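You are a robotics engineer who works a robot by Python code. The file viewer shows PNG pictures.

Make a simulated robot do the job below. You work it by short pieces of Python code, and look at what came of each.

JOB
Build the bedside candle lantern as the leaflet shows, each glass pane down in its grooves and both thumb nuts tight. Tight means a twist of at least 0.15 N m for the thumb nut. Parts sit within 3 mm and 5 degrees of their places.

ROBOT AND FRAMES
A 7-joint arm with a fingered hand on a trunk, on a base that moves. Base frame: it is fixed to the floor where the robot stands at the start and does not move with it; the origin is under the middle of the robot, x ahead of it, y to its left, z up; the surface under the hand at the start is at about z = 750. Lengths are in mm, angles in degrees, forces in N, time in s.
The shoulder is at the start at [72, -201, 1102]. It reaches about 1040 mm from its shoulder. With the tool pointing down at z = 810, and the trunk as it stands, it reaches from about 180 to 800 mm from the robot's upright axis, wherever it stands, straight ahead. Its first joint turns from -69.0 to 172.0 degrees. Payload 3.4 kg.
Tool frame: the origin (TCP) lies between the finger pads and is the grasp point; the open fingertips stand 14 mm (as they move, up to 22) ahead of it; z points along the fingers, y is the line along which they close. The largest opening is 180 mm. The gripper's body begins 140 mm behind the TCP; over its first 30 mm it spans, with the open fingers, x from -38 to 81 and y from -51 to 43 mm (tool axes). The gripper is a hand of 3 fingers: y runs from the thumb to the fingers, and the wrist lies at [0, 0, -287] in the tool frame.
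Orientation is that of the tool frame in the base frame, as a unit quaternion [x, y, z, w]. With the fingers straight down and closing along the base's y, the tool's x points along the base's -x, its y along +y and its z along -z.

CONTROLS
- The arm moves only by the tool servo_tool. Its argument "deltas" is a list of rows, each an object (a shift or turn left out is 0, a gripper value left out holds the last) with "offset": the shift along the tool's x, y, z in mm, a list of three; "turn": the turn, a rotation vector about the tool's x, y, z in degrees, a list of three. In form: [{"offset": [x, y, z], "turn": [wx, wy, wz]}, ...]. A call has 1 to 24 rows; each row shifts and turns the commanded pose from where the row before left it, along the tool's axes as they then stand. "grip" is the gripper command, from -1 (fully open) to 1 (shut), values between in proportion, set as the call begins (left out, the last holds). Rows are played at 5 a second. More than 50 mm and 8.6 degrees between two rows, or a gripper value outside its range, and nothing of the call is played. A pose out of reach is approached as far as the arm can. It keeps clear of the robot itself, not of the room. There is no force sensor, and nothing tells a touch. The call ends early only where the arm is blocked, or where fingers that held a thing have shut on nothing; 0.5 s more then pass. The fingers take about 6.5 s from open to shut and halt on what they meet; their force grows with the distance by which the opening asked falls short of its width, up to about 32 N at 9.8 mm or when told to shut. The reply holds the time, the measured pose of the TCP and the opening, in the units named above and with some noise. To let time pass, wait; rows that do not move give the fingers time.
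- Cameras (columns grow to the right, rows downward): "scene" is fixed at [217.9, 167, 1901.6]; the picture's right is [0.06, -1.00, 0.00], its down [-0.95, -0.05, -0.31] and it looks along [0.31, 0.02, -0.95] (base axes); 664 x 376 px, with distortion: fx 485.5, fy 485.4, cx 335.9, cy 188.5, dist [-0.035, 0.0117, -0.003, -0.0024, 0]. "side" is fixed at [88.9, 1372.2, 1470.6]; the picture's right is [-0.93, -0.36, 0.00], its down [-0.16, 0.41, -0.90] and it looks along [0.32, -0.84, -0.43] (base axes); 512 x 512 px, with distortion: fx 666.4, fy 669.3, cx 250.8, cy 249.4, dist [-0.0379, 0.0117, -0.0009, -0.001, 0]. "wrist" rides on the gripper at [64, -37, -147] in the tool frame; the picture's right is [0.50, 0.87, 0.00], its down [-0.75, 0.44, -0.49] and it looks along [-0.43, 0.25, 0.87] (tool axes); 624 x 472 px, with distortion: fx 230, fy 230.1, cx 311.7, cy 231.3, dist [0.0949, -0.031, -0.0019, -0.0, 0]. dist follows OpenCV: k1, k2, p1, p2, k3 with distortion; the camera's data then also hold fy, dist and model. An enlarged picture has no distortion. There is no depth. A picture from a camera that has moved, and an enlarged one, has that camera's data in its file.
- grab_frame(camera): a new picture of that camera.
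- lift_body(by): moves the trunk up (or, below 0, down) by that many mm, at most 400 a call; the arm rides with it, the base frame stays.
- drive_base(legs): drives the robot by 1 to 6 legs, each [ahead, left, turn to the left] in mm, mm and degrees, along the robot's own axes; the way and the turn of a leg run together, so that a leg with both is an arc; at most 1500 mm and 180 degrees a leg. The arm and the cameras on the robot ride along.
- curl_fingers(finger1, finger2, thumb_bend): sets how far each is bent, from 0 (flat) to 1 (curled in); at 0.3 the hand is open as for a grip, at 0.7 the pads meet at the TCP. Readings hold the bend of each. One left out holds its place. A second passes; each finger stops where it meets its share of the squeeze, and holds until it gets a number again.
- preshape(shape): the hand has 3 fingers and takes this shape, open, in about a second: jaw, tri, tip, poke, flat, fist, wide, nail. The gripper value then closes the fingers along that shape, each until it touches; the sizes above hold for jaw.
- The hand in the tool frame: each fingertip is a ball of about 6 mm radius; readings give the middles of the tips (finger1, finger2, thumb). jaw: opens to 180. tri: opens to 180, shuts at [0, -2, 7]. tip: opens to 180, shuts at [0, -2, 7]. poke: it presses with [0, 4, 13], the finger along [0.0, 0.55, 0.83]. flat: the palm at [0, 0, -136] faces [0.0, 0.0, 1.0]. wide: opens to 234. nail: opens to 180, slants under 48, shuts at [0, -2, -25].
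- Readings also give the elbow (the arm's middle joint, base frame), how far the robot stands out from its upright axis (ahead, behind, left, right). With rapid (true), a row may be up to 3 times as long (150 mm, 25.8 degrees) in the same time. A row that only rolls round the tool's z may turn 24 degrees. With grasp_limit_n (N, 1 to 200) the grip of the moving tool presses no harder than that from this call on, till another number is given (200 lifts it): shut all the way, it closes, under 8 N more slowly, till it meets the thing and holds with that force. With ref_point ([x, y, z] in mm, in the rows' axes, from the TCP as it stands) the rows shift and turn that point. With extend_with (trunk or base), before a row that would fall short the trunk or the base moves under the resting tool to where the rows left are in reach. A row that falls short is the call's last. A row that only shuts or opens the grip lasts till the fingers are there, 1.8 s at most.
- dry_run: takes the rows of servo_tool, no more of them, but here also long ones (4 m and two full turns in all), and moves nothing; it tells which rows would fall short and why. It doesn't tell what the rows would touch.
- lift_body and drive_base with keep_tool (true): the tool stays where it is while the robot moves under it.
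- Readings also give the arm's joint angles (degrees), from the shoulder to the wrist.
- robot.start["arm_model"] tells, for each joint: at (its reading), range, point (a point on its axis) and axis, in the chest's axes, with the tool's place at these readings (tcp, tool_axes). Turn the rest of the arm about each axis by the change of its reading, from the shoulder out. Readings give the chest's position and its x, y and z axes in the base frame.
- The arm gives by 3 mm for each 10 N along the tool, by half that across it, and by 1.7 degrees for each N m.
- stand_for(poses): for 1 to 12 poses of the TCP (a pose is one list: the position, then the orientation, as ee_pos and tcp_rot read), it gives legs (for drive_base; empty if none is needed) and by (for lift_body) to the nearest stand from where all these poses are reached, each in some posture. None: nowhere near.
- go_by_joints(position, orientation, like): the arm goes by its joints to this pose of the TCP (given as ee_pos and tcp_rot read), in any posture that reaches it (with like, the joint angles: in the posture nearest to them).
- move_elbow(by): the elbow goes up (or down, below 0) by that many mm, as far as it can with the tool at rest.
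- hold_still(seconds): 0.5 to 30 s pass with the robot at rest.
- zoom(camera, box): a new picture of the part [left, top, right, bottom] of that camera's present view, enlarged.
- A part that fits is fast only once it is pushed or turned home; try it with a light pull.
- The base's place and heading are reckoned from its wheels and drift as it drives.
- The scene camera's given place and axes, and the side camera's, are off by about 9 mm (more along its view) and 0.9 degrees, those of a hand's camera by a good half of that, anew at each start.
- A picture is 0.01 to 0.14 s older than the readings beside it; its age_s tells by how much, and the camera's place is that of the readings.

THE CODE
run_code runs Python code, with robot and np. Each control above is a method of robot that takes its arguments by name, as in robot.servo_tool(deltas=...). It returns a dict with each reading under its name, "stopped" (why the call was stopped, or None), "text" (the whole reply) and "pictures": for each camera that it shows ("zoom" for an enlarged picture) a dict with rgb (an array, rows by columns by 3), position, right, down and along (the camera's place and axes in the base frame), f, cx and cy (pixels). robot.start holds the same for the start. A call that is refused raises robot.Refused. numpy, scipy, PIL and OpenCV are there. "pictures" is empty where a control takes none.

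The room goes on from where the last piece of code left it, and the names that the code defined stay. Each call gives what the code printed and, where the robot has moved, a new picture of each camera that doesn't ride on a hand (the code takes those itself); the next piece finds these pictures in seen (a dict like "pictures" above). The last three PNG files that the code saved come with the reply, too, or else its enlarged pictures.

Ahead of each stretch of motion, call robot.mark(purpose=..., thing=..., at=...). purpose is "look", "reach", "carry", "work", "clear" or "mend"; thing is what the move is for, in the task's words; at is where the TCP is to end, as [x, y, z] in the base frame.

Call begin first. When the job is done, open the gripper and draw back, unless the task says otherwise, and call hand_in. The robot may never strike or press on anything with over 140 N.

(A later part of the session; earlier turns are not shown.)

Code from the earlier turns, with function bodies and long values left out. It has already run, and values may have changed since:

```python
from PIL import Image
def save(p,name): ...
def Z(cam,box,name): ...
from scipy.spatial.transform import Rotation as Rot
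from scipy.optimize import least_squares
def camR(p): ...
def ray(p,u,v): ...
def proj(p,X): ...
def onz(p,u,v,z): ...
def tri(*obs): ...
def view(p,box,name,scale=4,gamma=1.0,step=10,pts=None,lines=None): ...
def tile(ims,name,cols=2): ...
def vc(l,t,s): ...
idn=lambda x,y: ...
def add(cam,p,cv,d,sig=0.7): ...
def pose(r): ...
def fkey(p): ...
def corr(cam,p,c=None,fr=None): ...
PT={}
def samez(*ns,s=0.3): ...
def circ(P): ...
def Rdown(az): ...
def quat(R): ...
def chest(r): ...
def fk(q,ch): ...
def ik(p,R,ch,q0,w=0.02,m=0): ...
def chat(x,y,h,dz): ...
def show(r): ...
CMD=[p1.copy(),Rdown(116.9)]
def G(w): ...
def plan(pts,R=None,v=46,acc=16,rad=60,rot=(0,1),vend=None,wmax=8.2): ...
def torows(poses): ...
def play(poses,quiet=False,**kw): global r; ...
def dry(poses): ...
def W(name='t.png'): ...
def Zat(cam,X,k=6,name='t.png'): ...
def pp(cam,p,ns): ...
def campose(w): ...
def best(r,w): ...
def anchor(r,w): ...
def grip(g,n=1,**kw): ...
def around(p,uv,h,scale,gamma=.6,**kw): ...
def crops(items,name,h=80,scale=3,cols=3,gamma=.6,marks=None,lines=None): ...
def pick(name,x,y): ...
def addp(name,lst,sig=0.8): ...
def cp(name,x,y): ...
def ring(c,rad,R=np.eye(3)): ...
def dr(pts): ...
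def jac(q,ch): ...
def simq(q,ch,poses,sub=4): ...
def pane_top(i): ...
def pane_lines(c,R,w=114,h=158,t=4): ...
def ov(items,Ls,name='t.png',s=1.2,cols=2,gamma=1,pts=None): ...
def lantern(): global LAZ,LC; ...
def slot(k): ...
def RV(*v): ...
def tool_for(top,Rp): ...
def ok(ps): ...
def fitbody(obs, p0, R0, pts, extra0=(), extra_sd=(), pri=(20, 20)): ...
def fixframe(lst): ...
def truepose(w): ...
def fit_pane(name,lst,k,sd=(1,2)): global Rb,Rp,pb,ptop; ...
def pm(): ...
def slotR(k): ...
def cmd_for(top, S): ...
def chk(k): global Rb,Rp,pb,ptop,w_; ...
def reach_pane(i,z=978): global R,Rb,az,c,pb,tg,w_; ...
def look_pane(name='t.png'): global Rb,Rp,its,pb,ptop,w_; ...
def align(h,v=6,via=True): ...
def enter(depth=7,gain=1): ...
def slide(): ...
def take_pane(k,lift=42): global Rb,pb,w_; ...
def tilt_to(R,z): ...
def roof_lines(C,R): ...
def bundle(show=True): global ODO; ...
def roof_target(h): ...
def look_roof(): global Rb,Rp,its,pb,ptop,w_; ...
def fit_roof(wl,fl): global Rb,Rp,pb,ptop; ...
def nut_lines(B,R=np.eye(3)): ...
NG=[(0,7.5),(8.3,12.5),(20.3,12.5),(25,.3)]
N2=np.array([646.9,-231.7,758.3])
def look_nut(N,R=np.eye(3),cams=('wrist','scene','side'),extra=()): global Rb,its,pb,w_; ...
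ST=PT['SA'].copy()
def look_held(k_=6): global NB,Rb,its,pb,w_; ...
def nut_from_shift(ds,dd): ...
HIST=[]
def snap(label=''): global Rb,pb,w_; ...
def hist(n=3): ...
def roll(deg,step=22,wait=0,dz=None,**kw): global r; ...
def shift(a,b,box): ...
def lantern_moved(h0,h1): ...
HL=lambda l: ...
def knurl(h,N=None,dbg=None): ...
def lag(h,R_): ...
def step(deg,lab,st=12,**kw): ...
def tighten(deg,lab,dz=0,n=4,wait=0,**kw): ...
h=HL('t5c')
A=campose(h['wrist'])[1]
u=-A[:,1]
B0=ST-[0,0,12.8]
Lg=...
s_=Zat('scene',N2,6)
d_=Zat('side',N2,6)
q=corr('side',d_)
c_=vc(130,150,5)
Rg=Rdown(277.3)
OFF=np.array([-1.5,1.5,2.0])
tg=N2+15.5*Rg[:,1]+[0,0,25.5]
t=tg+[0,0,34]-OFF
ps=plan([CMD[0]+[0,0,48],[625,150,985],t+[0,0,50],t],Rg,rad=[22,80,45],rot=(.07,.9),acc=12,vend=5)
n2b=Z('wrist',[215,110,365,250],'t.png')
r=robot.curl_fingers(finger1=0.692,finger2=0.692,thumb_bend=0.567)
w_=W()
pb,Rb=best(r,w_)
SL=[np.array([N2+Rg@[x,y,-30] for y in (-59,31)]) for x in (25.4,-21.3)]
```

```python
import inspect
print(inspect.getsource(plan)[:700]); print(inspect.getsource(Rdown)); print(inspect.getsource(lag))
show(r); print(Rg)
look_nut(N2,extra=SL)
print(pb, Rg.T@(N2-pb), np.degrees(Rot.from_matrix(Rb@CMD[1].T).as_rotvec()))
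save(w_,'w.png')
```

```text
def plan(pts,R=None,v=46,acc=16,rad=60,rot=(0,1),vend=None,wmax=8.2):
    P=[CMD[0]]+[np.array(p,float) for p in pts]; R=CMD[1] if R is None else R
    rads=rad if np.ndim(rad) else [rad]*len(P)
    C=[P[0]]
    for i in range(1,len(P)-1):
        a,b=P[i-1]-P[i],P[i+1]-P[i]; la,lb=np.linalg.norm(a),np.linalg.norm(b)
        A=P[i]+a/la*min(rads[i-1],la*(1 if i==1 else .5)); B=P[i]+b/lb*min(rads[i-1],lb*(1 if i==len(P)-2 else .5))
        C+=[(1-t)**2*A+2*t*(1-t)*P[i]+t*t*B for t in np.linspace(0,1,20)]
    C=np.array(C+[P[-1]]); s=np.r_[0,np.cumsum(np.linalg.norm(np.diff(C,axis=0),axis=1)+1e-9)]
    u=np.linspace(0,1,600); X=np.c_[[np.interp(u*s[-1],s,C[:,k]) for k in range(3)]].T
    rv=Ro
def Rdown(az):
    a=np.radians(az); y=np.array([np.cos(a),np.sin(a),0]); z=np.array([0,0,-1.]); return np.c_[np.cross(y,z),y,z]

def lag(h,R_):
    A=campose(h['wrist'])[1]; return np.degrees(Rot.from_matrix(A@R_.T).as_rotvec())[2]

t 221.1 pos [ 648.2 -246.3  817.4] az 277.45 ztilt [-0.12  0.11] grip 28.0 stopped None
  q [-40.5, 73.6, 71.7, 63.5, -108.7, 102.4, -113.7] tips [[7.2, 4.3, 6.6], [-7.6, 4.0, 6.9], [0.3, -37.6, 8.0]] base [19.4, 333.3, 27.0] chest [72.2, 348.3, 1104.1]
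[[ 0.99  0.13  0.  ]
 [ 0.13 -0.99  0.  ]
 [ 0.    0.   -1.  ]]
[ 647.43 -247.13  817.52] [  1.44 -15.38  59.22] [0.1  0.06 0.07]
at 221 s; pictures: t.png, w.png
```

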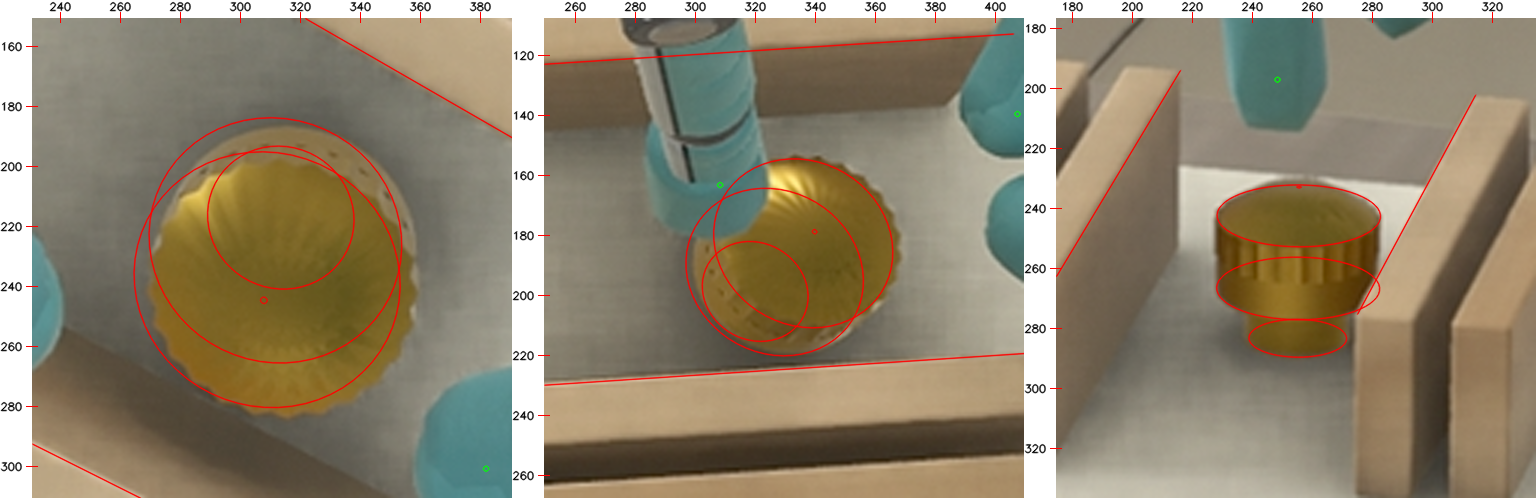

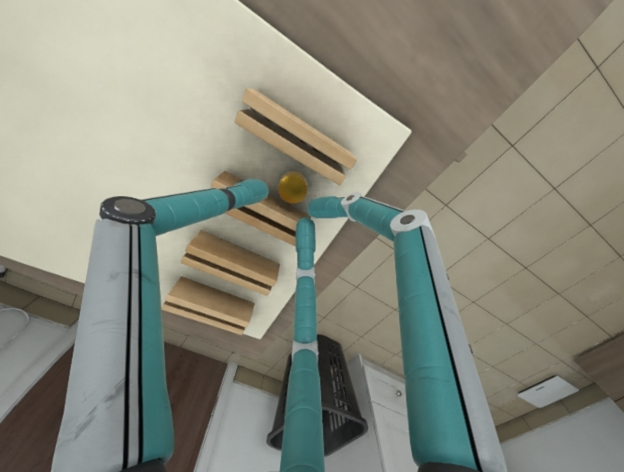

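```python
Rg2=Rdown(282); tg=N2+15.8*Rg2[:,1]+[0,0,25]; OFF2=np.array([-2.4,1.7,1.8])
robot.mark(purpose='reach',thing='thumb nut',at=tg.tolist())
ps=plan([tg-OFF2+[0,0,10]],Rg2,v=9,acc=6,rot=(0,.7))
print(len(ps))
if ok(ps): play(ps,grasp_limit_n=10)
look_nut(N2,extra=SL)
print(pb, Rg.T@(pb-N2), Rg2.T@(N2-pb))
save(w_,'w.png')
```

```text
4
t 222.4 pos [ 651.7 -245.4  792.4] az 282.17 ztilt [-0.01  0.11] grip 28.0 stopped None
  q [-40.4, 73.4, 67.7, 62.8, -106.9, 98.6, -118.1] tips [[7.2, 4.3, 6.6], [-7.6, 4.0, 6.9], [0.3, -37.6, 8.0]] base [19.4, 333.3, 27.0] chest [72.2, 348.3, 1104.1]
  meas-cmd [-0.89  3.45  0.9 ] [0.11 0.01 0.17]
[ 650.65 -246.14  792.79] [  1.88  14.8  -34.49] [ -0.66 -14.9   34.49]
at 222 s; pictures: scene, side, t.png, w.png
```

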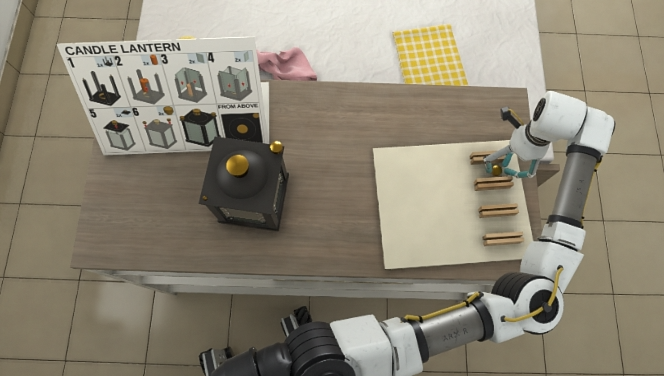

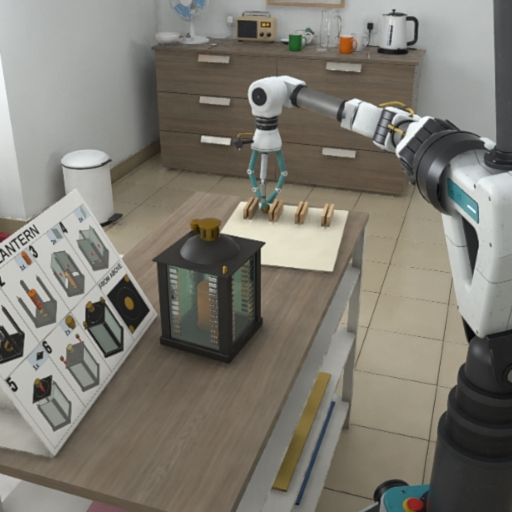

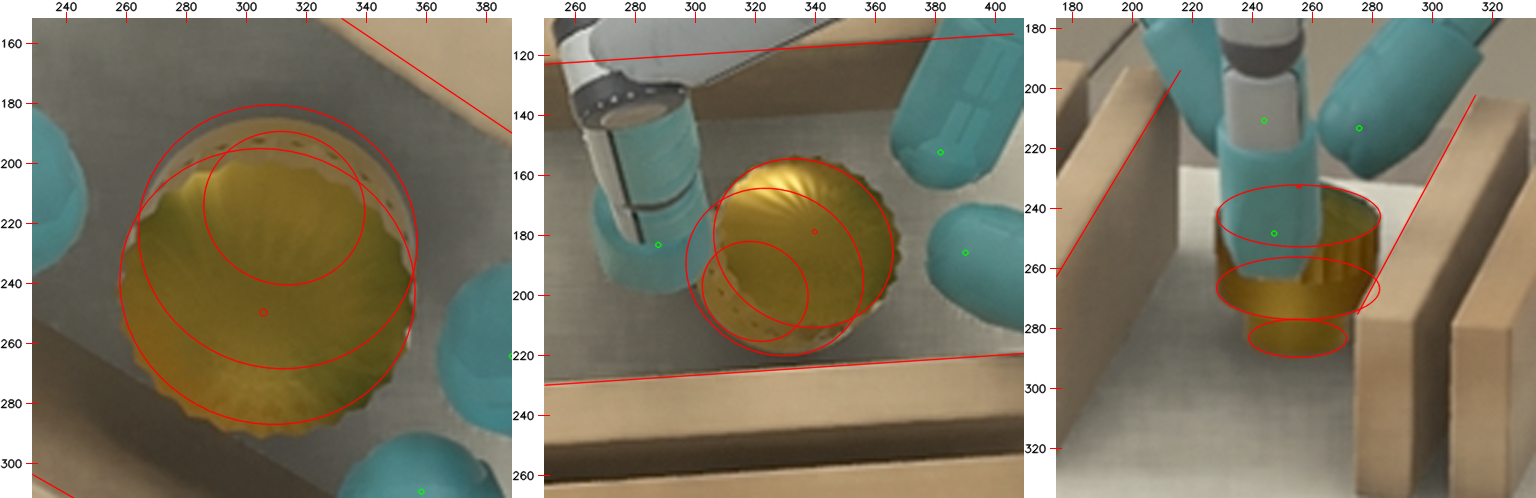

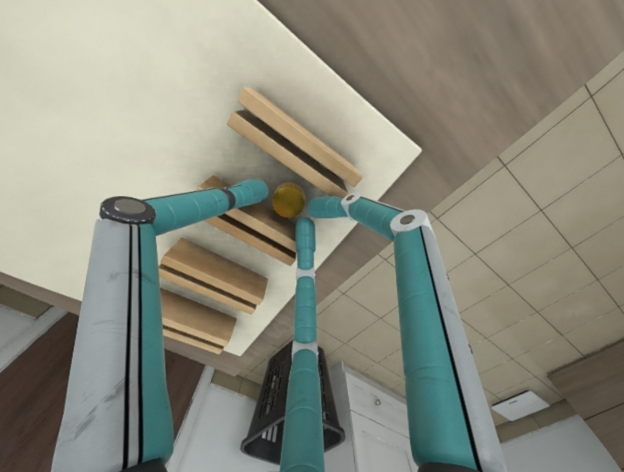

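```python
d=-1.0*Rg2[:,1]-0.2*Rg2[:,0]+[0,0,-9.7]
ps=plan([CMD[0]+d],v=5,acc=4)
play(ps)
look_nut(N2,extra=SL)
print(pb, Rg.T@(pb-N2), Rg2.T@(N2-pb))
```

```text
t 223.5 pos [ 651.2 -245.2  785.8] az 282.17 ztilt [0.46 0.05] grip 27.6 stopped None
  q [-40.3, 73.2, 66.6, 62.8, -106.6, 97.5, -118.1] tips [[5.8, 4.5, 6.6], [-7.4, 3.9, 7.5], [0.3, -37.6, 8.0]] base [19.4, 333.3, 26.9] chest [71.7, 348.6, 1104.2]
  meas-cmd [-0.98  2.72  4.  ] [ 0.05 -0.46  0.17]
[ 651.39 -246.27  786.39] [  2.61  15.02 -28.09] [ -1.37 -15.18  28.09]
at 224 s; pictures: scene, side, t.png
```

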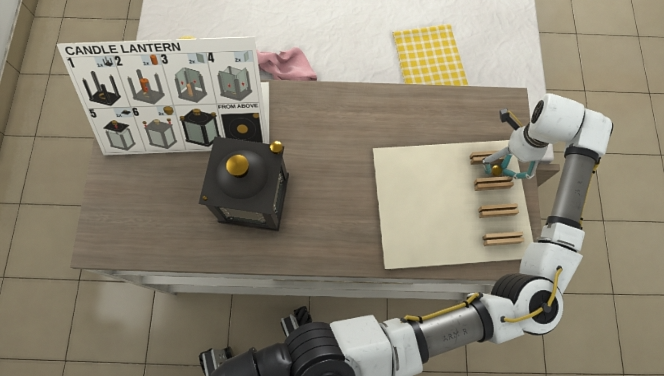

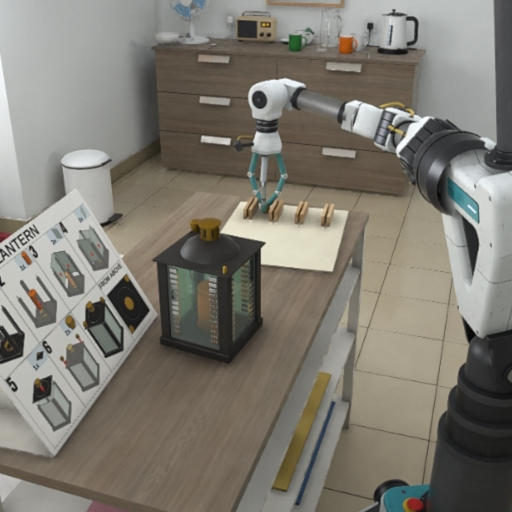

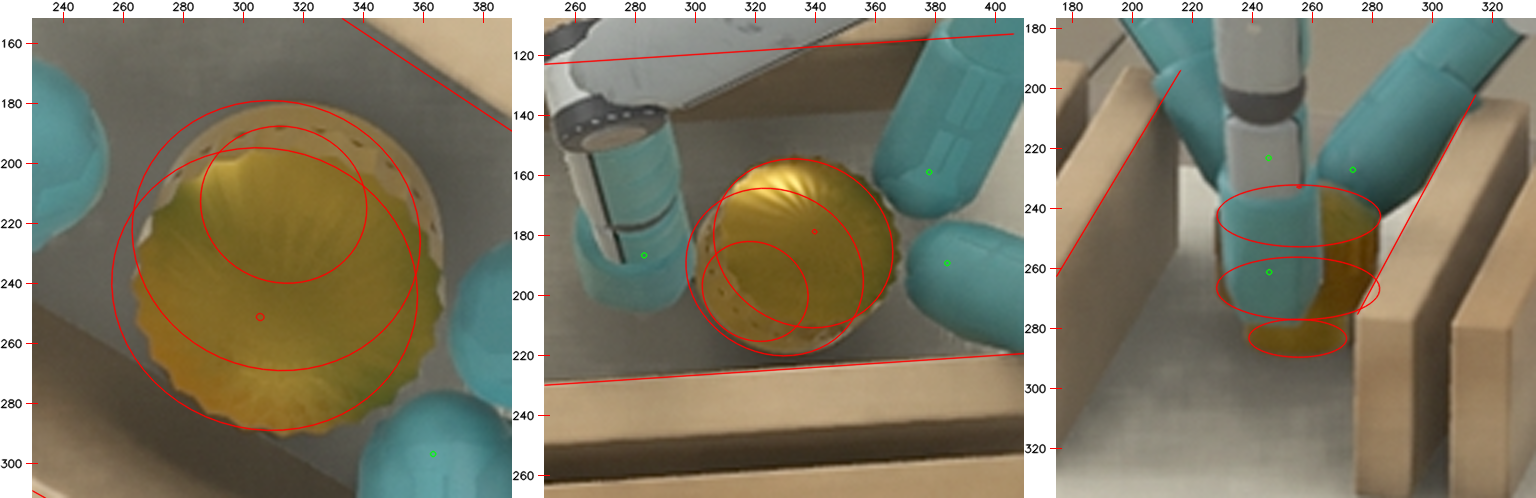

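```python
r=robot.curl_fingers(finger1=0.70,finger2=0.70,thumb_bend=0.65); show(r); print(pose(r)[0]-CMD[0]); print(r['text'][:600])
look_nut(N2,extra=SL)
print(pb, Rg.T@(pb-N2), Rg2.T@(N2-pb))
```

```text
t 224.9 pos [ 651.4 -245.8  785.3] az 282.17 ztilt [0.33 0.15] grip 18.2 stopped None
  q [-40.3, 73.2, 66.5, 62.6, -106.5, 97.5, -118.1] tips [[5.8, 4.5, 6.6], [-6.0, 4.1, 7.5], [0.0, -29.3, 9.2]] base [19.4, 333.3, 27.0] chest [71.7, 348.6, 1104.2]
[-0.78  2.12  3.5 ]
time: 224.9
ee_pos: [651.4, -245.8, 785.3]
tcp_rot: [0.994, 0.106, 0.003, -0.001]
grip_width: 18.2
shape: fingers
bend: [0.7, 0.7, 0.61]
fingertips: [[5.8, 4.5, 6.6], [-6.0, 4.1, 7.5], [0.0, -29.3, 9.2]]
joint angles: [-40.3, 73.2, 66.5, 62.6, -106.5, 97.5, -118.1]
elbow: [294.6, -176.4, 1036.8]
trunk travel left (down, up): [-211.0, 331.0]
robot x, y, heading: [19.4, 333.3, 27.0]
stands out: [397.0, 271.0, 255.0, 900.0]
chest position: [71.7, 348.6, 1104.2]
chest axes: [[0.8767, 0.4471, -0.1774], [-0.4532, 0.8914, 0.007], [0.1612, 0.0743, 0.9841]]
[ 651.56 -246.76  785.58] [  2.71  15.53 -27.28] [ -1.43 -15.7   27.28]
at 225 s; pictures: scene, side, t.png
```

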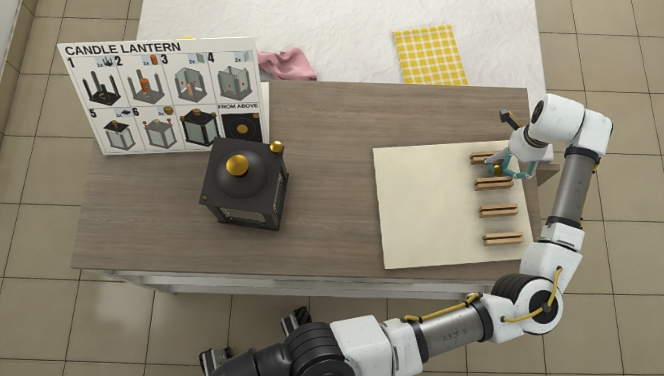

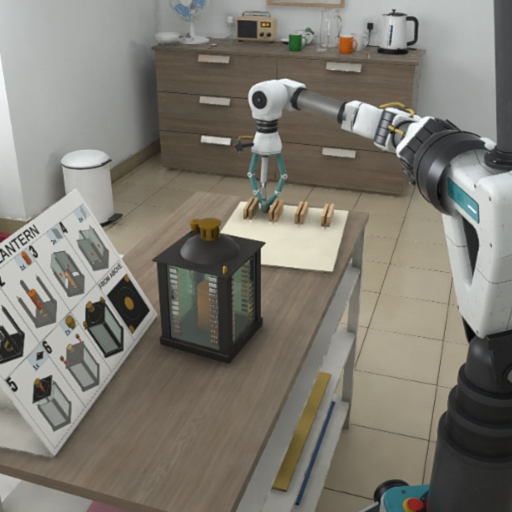

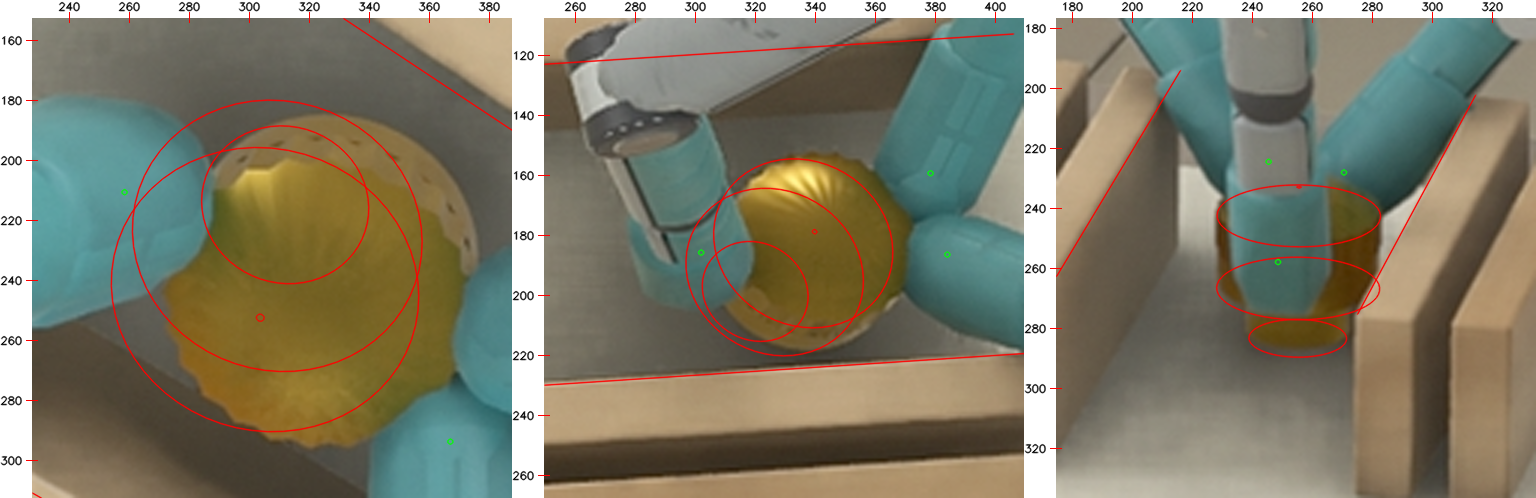

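```python
BX=[238,166,342,244]
h0=Z('wrist',BX,'t.png')
SB=np.array(PT['SB'])
robot.mark(purpose='carry',thing='thumb nut',at=(SB+12.5*Rdown(60)[:,1]+[0,0,19]).tolist())
play([(CMD[0]+[0,0,z],CMD[1].copy()) for z in (3,7,9)])
h1=Z('wrist',BX,'t.png')
s1=Zat('side',N2+[0,0,20])
tile([view(h0,[132,56,492,416],None,1.3,.8,40),view(h1,[132,56,492,416],None,1.3,.8,40),around(s1,proj(corr('side',s1),N2+[0,0,20])[0],80,3,.7)[0]],'t.png',3)
print(shift(h0,h1,[280,200,340,270]))
```

```text
t 226.1 pos [ 652.1 -246.1  793.3] az 282.17 ztilt [0.34 0.04] grip 18.1 stopped None
  q [-40.3, 73.4, 67.8, 62.8, -107.0, 98.6, -118.2] tips [[6.7, 2.5, 6.7], [-5.6, 2.7, 6.7], [0.0, -29.3, 9.2]] base [19.4, 333.3, 27.0] chest [72.3, 348.3, 1104.1]
  meas-cmd [-0.08  1.82  2.5 ] [ 0.04 -0.34  0.17]
(array([-4.97, -2.03]), 0.949)
at 226 s; pictures: scene, side, t.png
```

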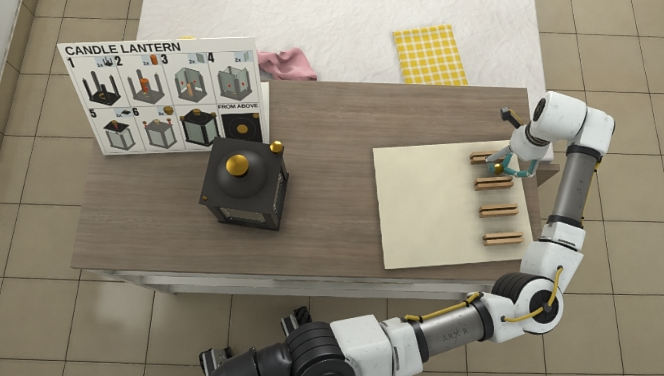

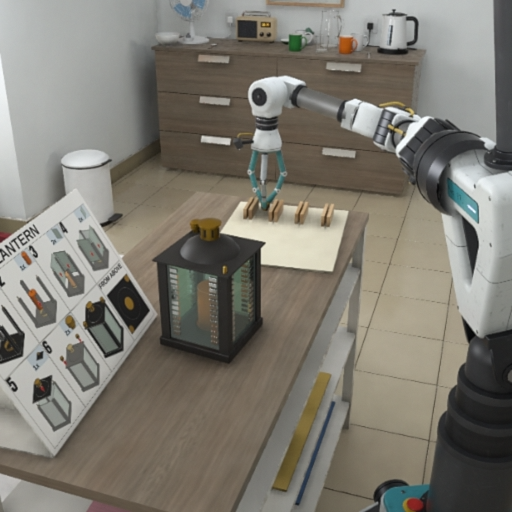

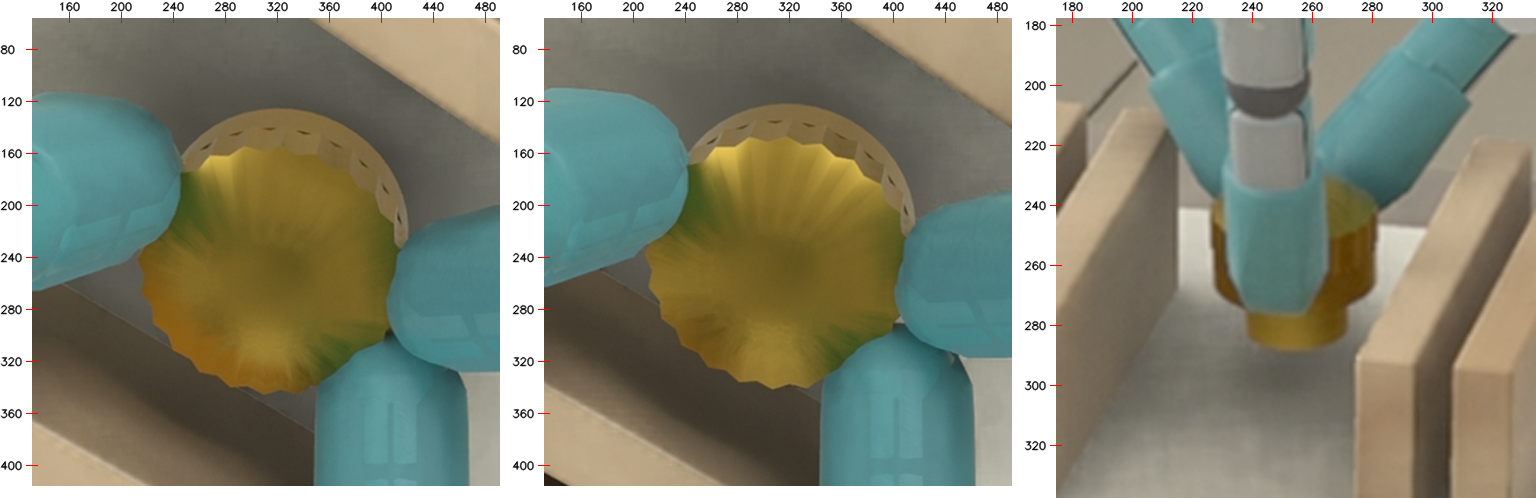

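```python
r=robot.hold_still(seconds=2); show(r)
h2=Z('wrist',BX,'t.png'); print(shift(h1,h2,[260,130,390,200]),shift(h1,h2,[220,280,340,350]))
ST_A=ST.copy(); print(ST_A,PT['SA'],PT['SB'])
its=[(c_,Zat(c_,SB),SB) for c_ in ('scene','side')]
crops(its,'t.png',h=40,scale=7,gamma=.6,marks=[SB,SB-[0,0,12.8]],lines=[ring(SB,3,np.eye(3))])
```

```text
t 228.1 pos [ 651.7 -246.1  793.2] az 282.17 ztilt [0.34 0.04] grip 18.1 stopped None
  q [-40.3, 73.4, 67.8, 62.8, -107.0, 98.7, -118.1] tips [[6.7, 2.5, 6.7], [-5.6, 2.7, 6.7], [0.0, -29.3, 9.2]] base [19.4, 333.3, 27.0] chest [72.3, 348.2, 1104.1]
(array([ 0.01, -0.05]), 0.999) (array([0.03, 0.01]), 0.998)
[607.98 300.63 946.27] [607.98 300.63 946.27] [487.28 437.21 946.45]
at 228 s; pictures: scene, side, t.png
```

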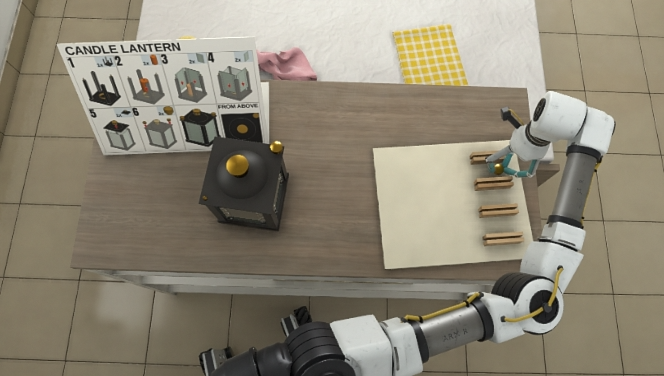

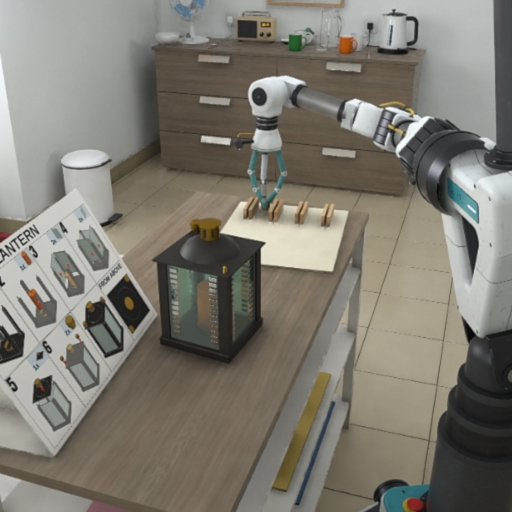

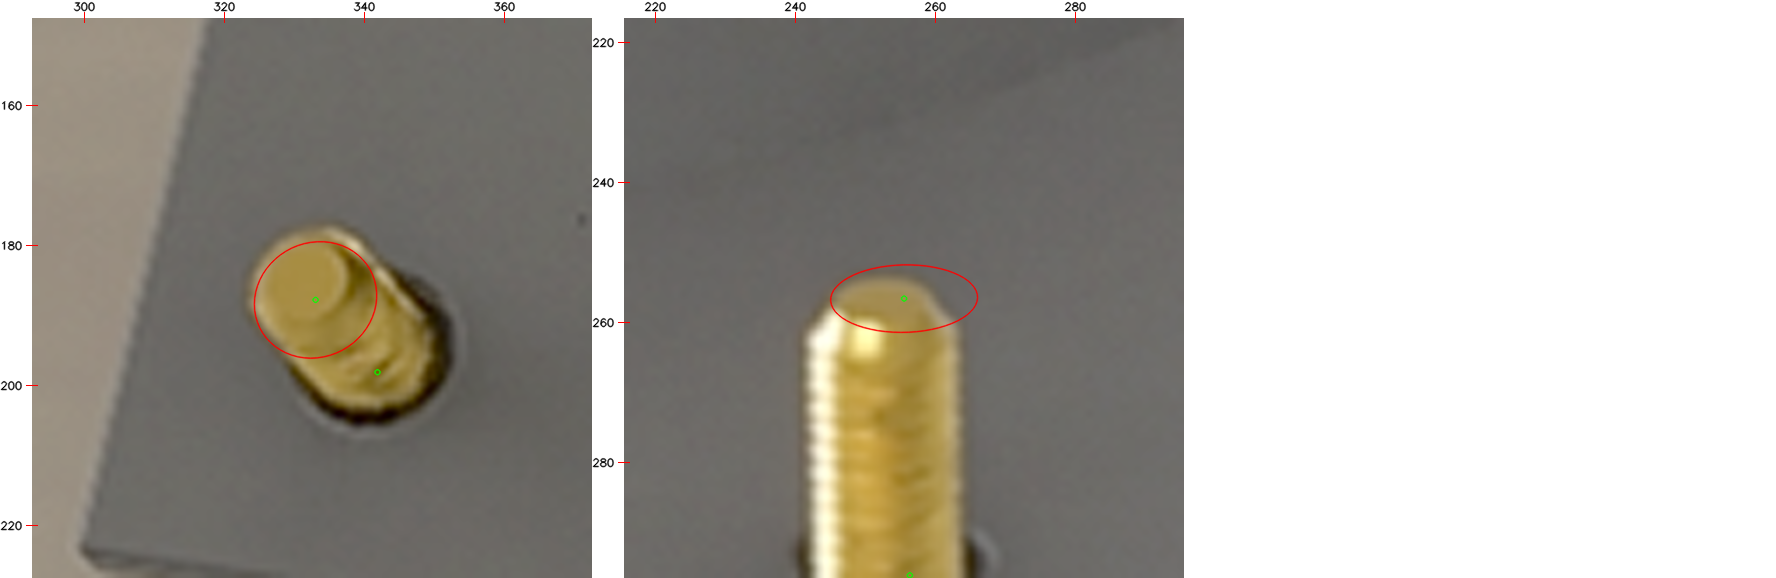

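```python
ST,e=tri((corr('scene',its[0][1]),331.5,185.0),(corr('side',its[1][1]),252.8,256.7)); print(ST,e); HIST1=list(HIST); HIST.clear()
print(NG)
p=corr('wrist',h2,fr=np.zeros(6)); a,A=campose(h2)
NT=np.array([0.6,-12.8,27.0])
def wl(h,NT,Rn=np.eye(3)):
    p=corr('wrist',h,fr=np.zeros(6)); a,A=campose(h)
    return [proj(p,L) for L in nut_lines(a+A@NT,A@Rn@np.diag([1,-1,-1.]))]
tile([view(h2,[172,96,452,376],None,3,.8,20,lines=wl(h2,NT))],'t.png',1)
def azpath(ps,az0,az1,f0,f1):
    P=np.array([CMD[0]]+[p for p,_ in ps]); n=len(ps); u=np.clip((np.arange(1,n+1)/n-f0)/(f1-f0),0,1)
    return [(p,Rdown(az0+(az1-az0)*x)) for (p,_),x in zip(ps,u)]
RB=Rdown(60); hov=ST-RB@NT+[0,0,14]-np.array([-1.5,1.8,2.2]); print(hov)
c=CMD[0]
ps=plan([c+[0,0,45],[590,-60,880],[510,130,950],[465,260,1012],[hov[0]-3,hov[1]-12,1015],hov],v=40,acc=10,rad=[30,60,60,60,30])
print(len(ps)); ps=azpath(ps,282,420,2/len(ps),1-2/len(ps)); print(np.array([p for p,_ in ps]).round()); print(ok(ps))
```

```text
[488.05 437.77 946.61] [0.15, 0.15]
[(0, 7.5), (8.3, 12.5), (20.3, 12.5), (25, 0.3)]
[496.47 446.76 985.41]
24
[[ 652. -248.  798.]
 [ 652. -247.  815.]
 [ 647. -234.  837.]
 [ 636. -200.  847.]
 [ 624. -163.  856.]
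 [ 612. -126.  864.]
 [ 600.  -90.  873.]
 [ 586.  -53.  884.]
 [ 572.  -18.  896.]
 [ 558.   17.  908.]
 [ 543.   52.  921.]
 [ 528.   87.  934.]
 [ 514.  121.  948.]
 [ 501.  156.  963.]
 [ 489.  190.  979.]
 [ 478.  225.  995.]
 [ 472.  263. 1006.]
 [ 472.  302. 1012.]
 [ 478.  342. 1013.]
 [ 485.  381. 1014.]
 [ 490.  415. 1014.]
 [ 494.  437. 1002.]
 [ 496.  445.  990.]
 [ 496.  447.  985.]]
True
at 228 s; pictures: scene, side, t.png
```

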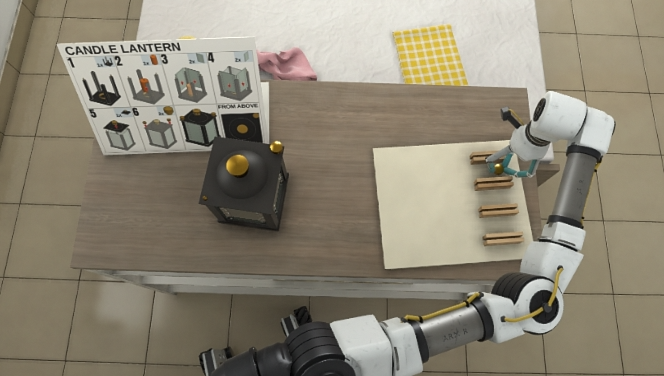

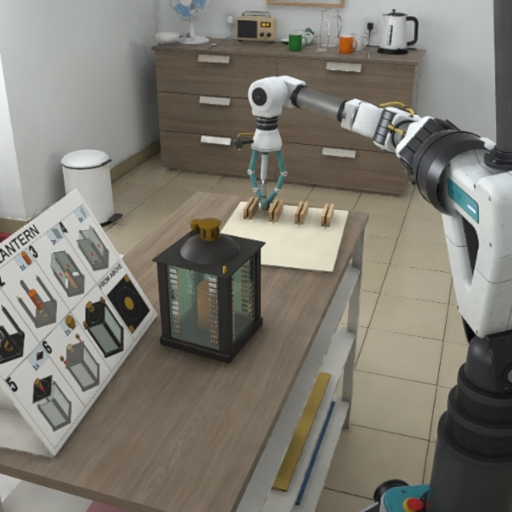

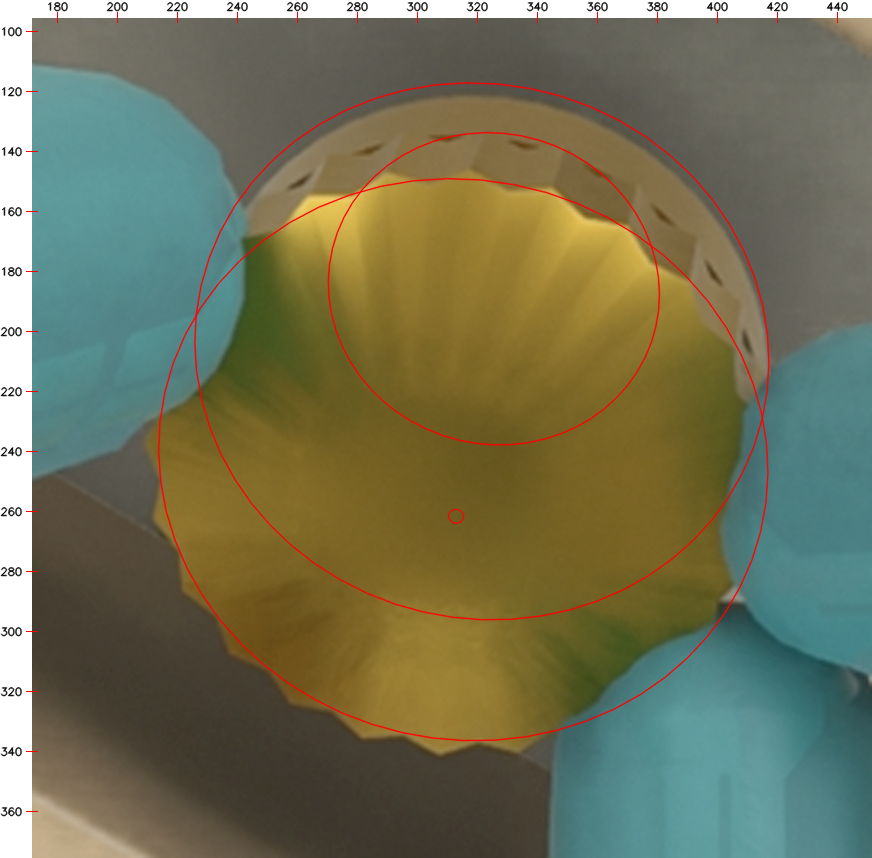

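```python
NT=np.array([0.5,-13.0,27.0])
play(ps)
def look_held(k_=6):
    global w_,pb,Rb,its,NB
    w_=W(); pb,Rb=best(r,w_); NB=pb+Rb@NT; X=NB+[0,0,4]
    its=[(c_,Zat(c_,X,6 if c_!='wrist' else 3),X) for c_ in ('wrist','scene','side')]
    crops(its,'t.png',h=90,scale=3,gamma=.7,lines=nut_lines(NB)[:3],marks=[ST,ST-[0,0,12.8]])
    crops(its,'a.png',h=90,scale=3,gamma=.7)
    im=np.vstack([np.array(Image.open('t.png')),np.array(Image.open('a.png'))]); Image.fromarray(im).save('t.png'); import os; os.remove('a.png')
    print('foot-stud',NB-ST)
h3=Z('wrist',BX,'t.png'); print(shift(h2,h3,[260,130,390,200]),shift(h2,h3,[220,280,340,350]))
look_held()
```

```text
t 233.3 pos [496.  447.  986.4] az 59.98 ztilt [0.06 0.22] grip 17.8 stopped None
  q [-47.3, 137.7, 75.1, 106.6, -65.6, 90.8, -151.8] tips [[5.1, 3.5, 6.7], [-5.8, 3.1, 8.5], [0.4, -29.8, 8.5]] base [19.5, 333.3, 27.0] chest [72.0, 353.0, 1104.6]
  meas-cmd [-0.47  0.24  0.99] [ 0.22 -0.06 -0.02]
(array([2.7 , 7.91]), 0.526) (array([-4.69, -1.42]), 0.89)
foot-stud [ 1.21 -1.83 13.03]
at 233 s; pictures: scene, side, t.png
```

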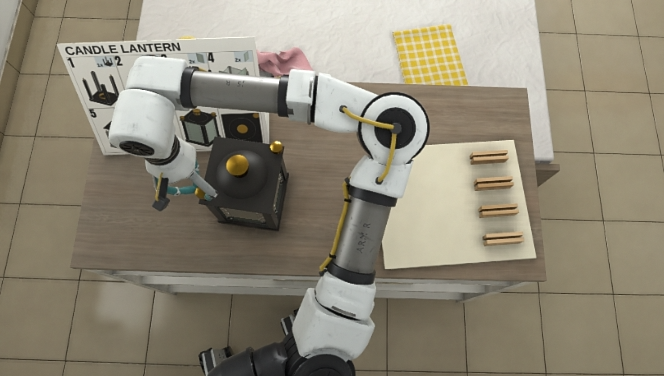

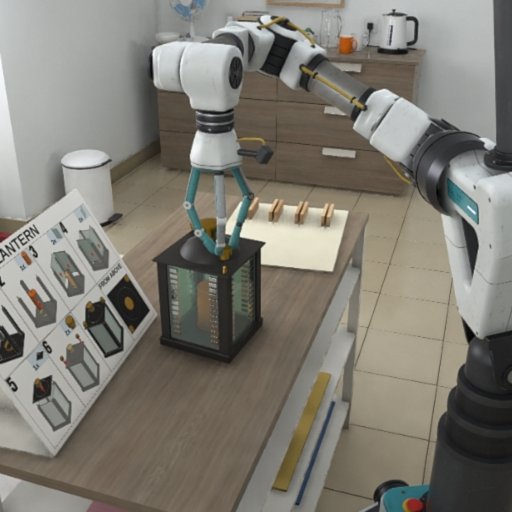

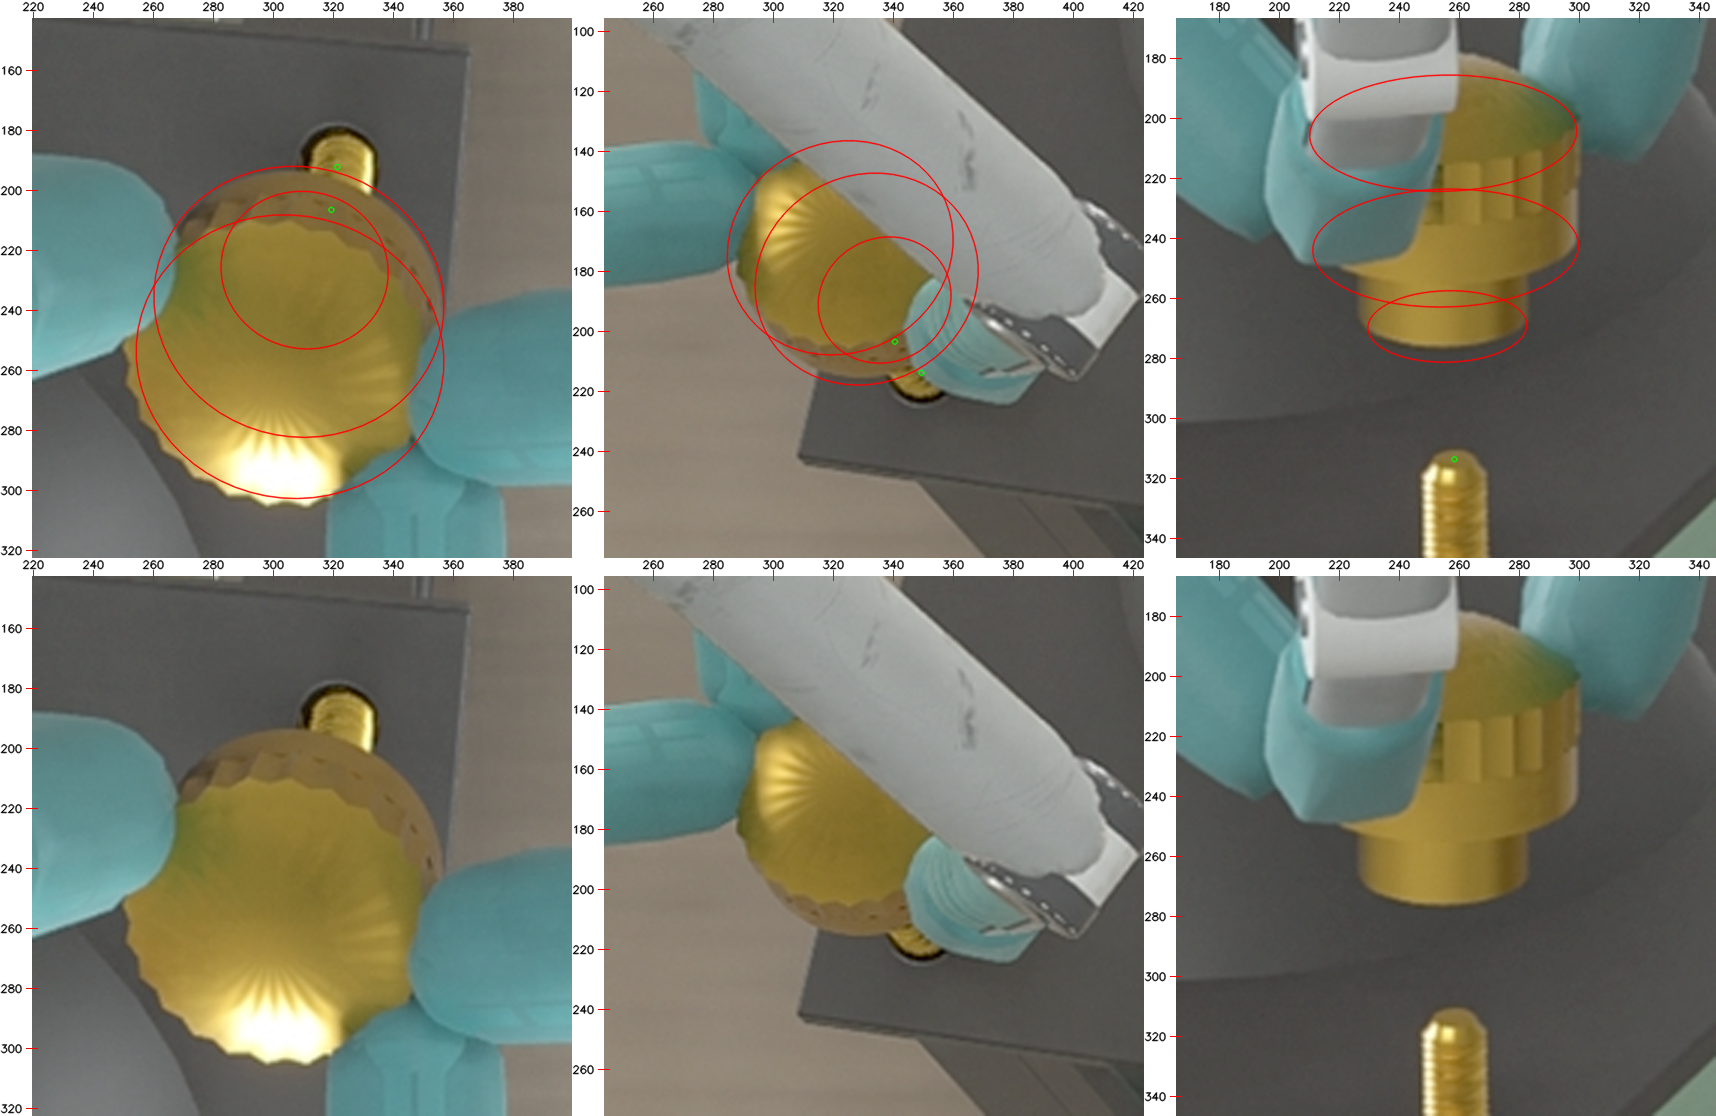

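```python
e=nut_from_shift(np.array([3.7,-3.0]),np.array([-0.7,-7.0]))
NG2=[(0,8),(9,8),(9,12.5),(21,12.5),(25.5,.3)]
def nl(B,R=np.eye(3)): return [ring(np.array(B)+R[:,2]*h_,r_,R) for h_,r_ in NG2]
crops(its[1:],'t.png',h=90,scale=5,gamma=.7,lines=nl(ST+e-[0,0,.3]),marks=[ST])
tile([view(h2,[172,96,452,376],None,2.5,.8,20,lines=wl(h2,NT)),view(h3,[172,96,452,376],None,2.5,.8,20,lines=wl(h3,NT))],'a.png',2)
```

```text
foot-stud [ 1.97 -3.31 14.4 ] [0.04, 0.04]
at 233 s; pictures: a.png
```

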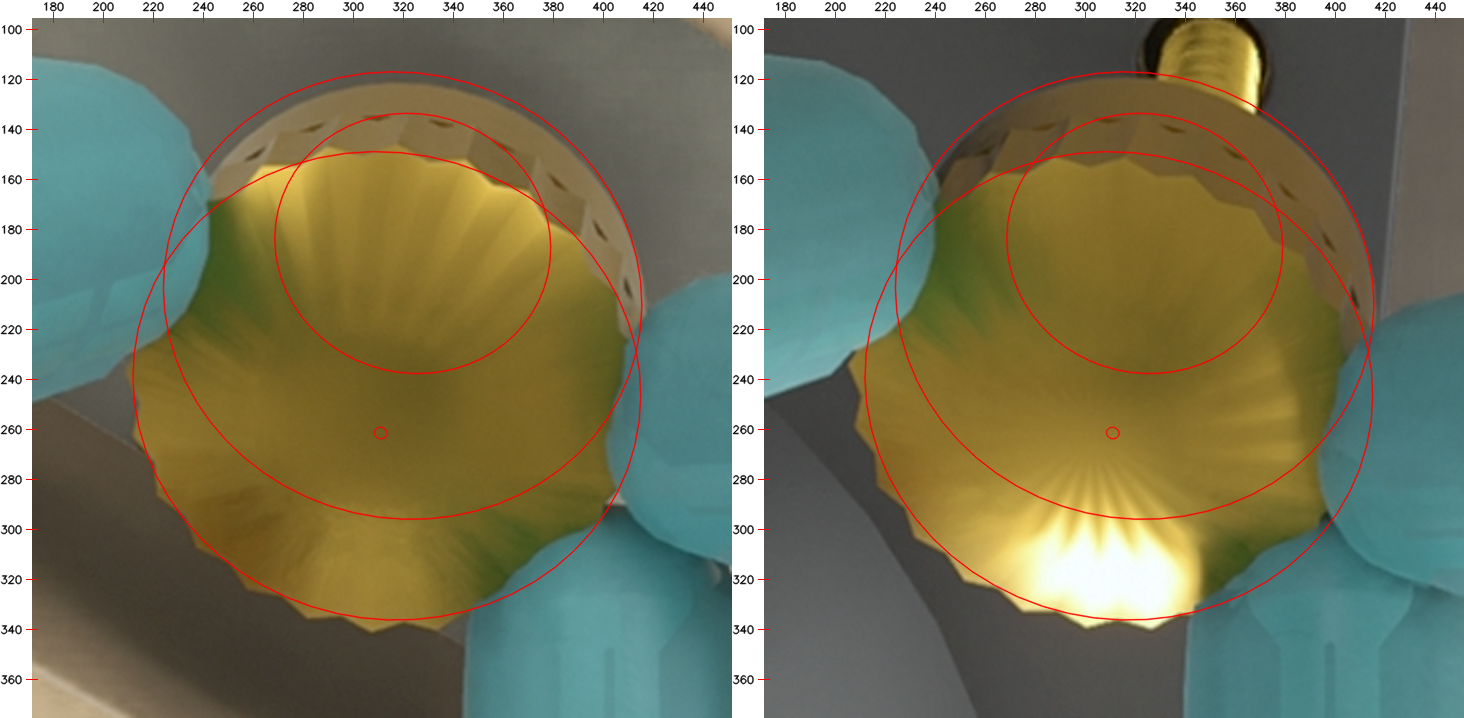

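```python
def fitnut(h,near,far):
    p=corr('wrist',h,fr=np.zeros(6)); a,A=campose(h); uv=np.array(near+far,float)
    best_=None
    for gap in (2,3,4,5):
        idx=np.r_[np.arange(len(near)),-gap-np.arange(len(far))]
        def mod(x):
            th=np.radians(x[5]+15*idx); P=np.c_[np.cos(th),np.sin(th),0*th]*x[2]
            return proj(p,a+(P@RV(x[3],x[4],0).T+[x[0],x[1],6.3])@A.T)
        for ph in (-60,30,120,210):
            s=least_squares(lambda x:(mod(x)-uv).ravel(),[.5,-13,12.7,0,0,ph])
            if abs(s.x[3])+abs(s.x[4])<20 and (best_ is None or s.cost<best_[0]): best_=(s.cost,gap,s.x)
    print(np.sqrt(2*best_[0]/uv.size),best_[1:]); return best_[2]
x2=fitnut(h2,[(262,155),(289,147),(318,146.5),(345,152),(370,164.5),(392,183)],[(209,237),(212,262),(221,286),(237,307),(258,324),(282,336),(308,341),(334,340)])
x3=fitnut(h3,[(260,158),(288,151.5),(316,151.5),(343,157),(368,170),(389,189)],[(205,234),(207,259),(216,283),(231,304),(251,321),(275,333),(300,339.5),(326,340)])
up=-Rb@RV(x3[3],x3[4],0)[:,2]; print(np.degrees(up[:2]))
Rn=Rot.from_rotvec(np.cross([0,0,1],up)).as_matrix()
foot=ST+e+[0,0,14]-14.3*up; print(foot-ST)
crops(its[1:],'b.png',h=90,scale=5,gamma=.7,lines=nl(foot,Rn),marks=[ST])
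```

```text
0.41077931961143993 (4, array([  0.5 , -13.13,  12.87,  -3.17,  -0.41, -54.96]))
0.6148938710878641 (4, array([  0.02, -13.54,  12.79,  -2.15,   2.3 , -52.87]))
[ 0.81 -3.23]
[ 1.77 -2.5  14.13]
at 233 s; pictures: none, as the robot has not moved
```

```python
tile([around(p_,proj(corr(c_,p_),ST+[0,0,20])[0],70,6,.7,lines=[proj(corr(c_,p_),L) for L in nl(foot,Rn)])[0] for c_,p_,_ in its[1:]],'t.png',2)
```

```text
at 233 s; pictures: t.png
```

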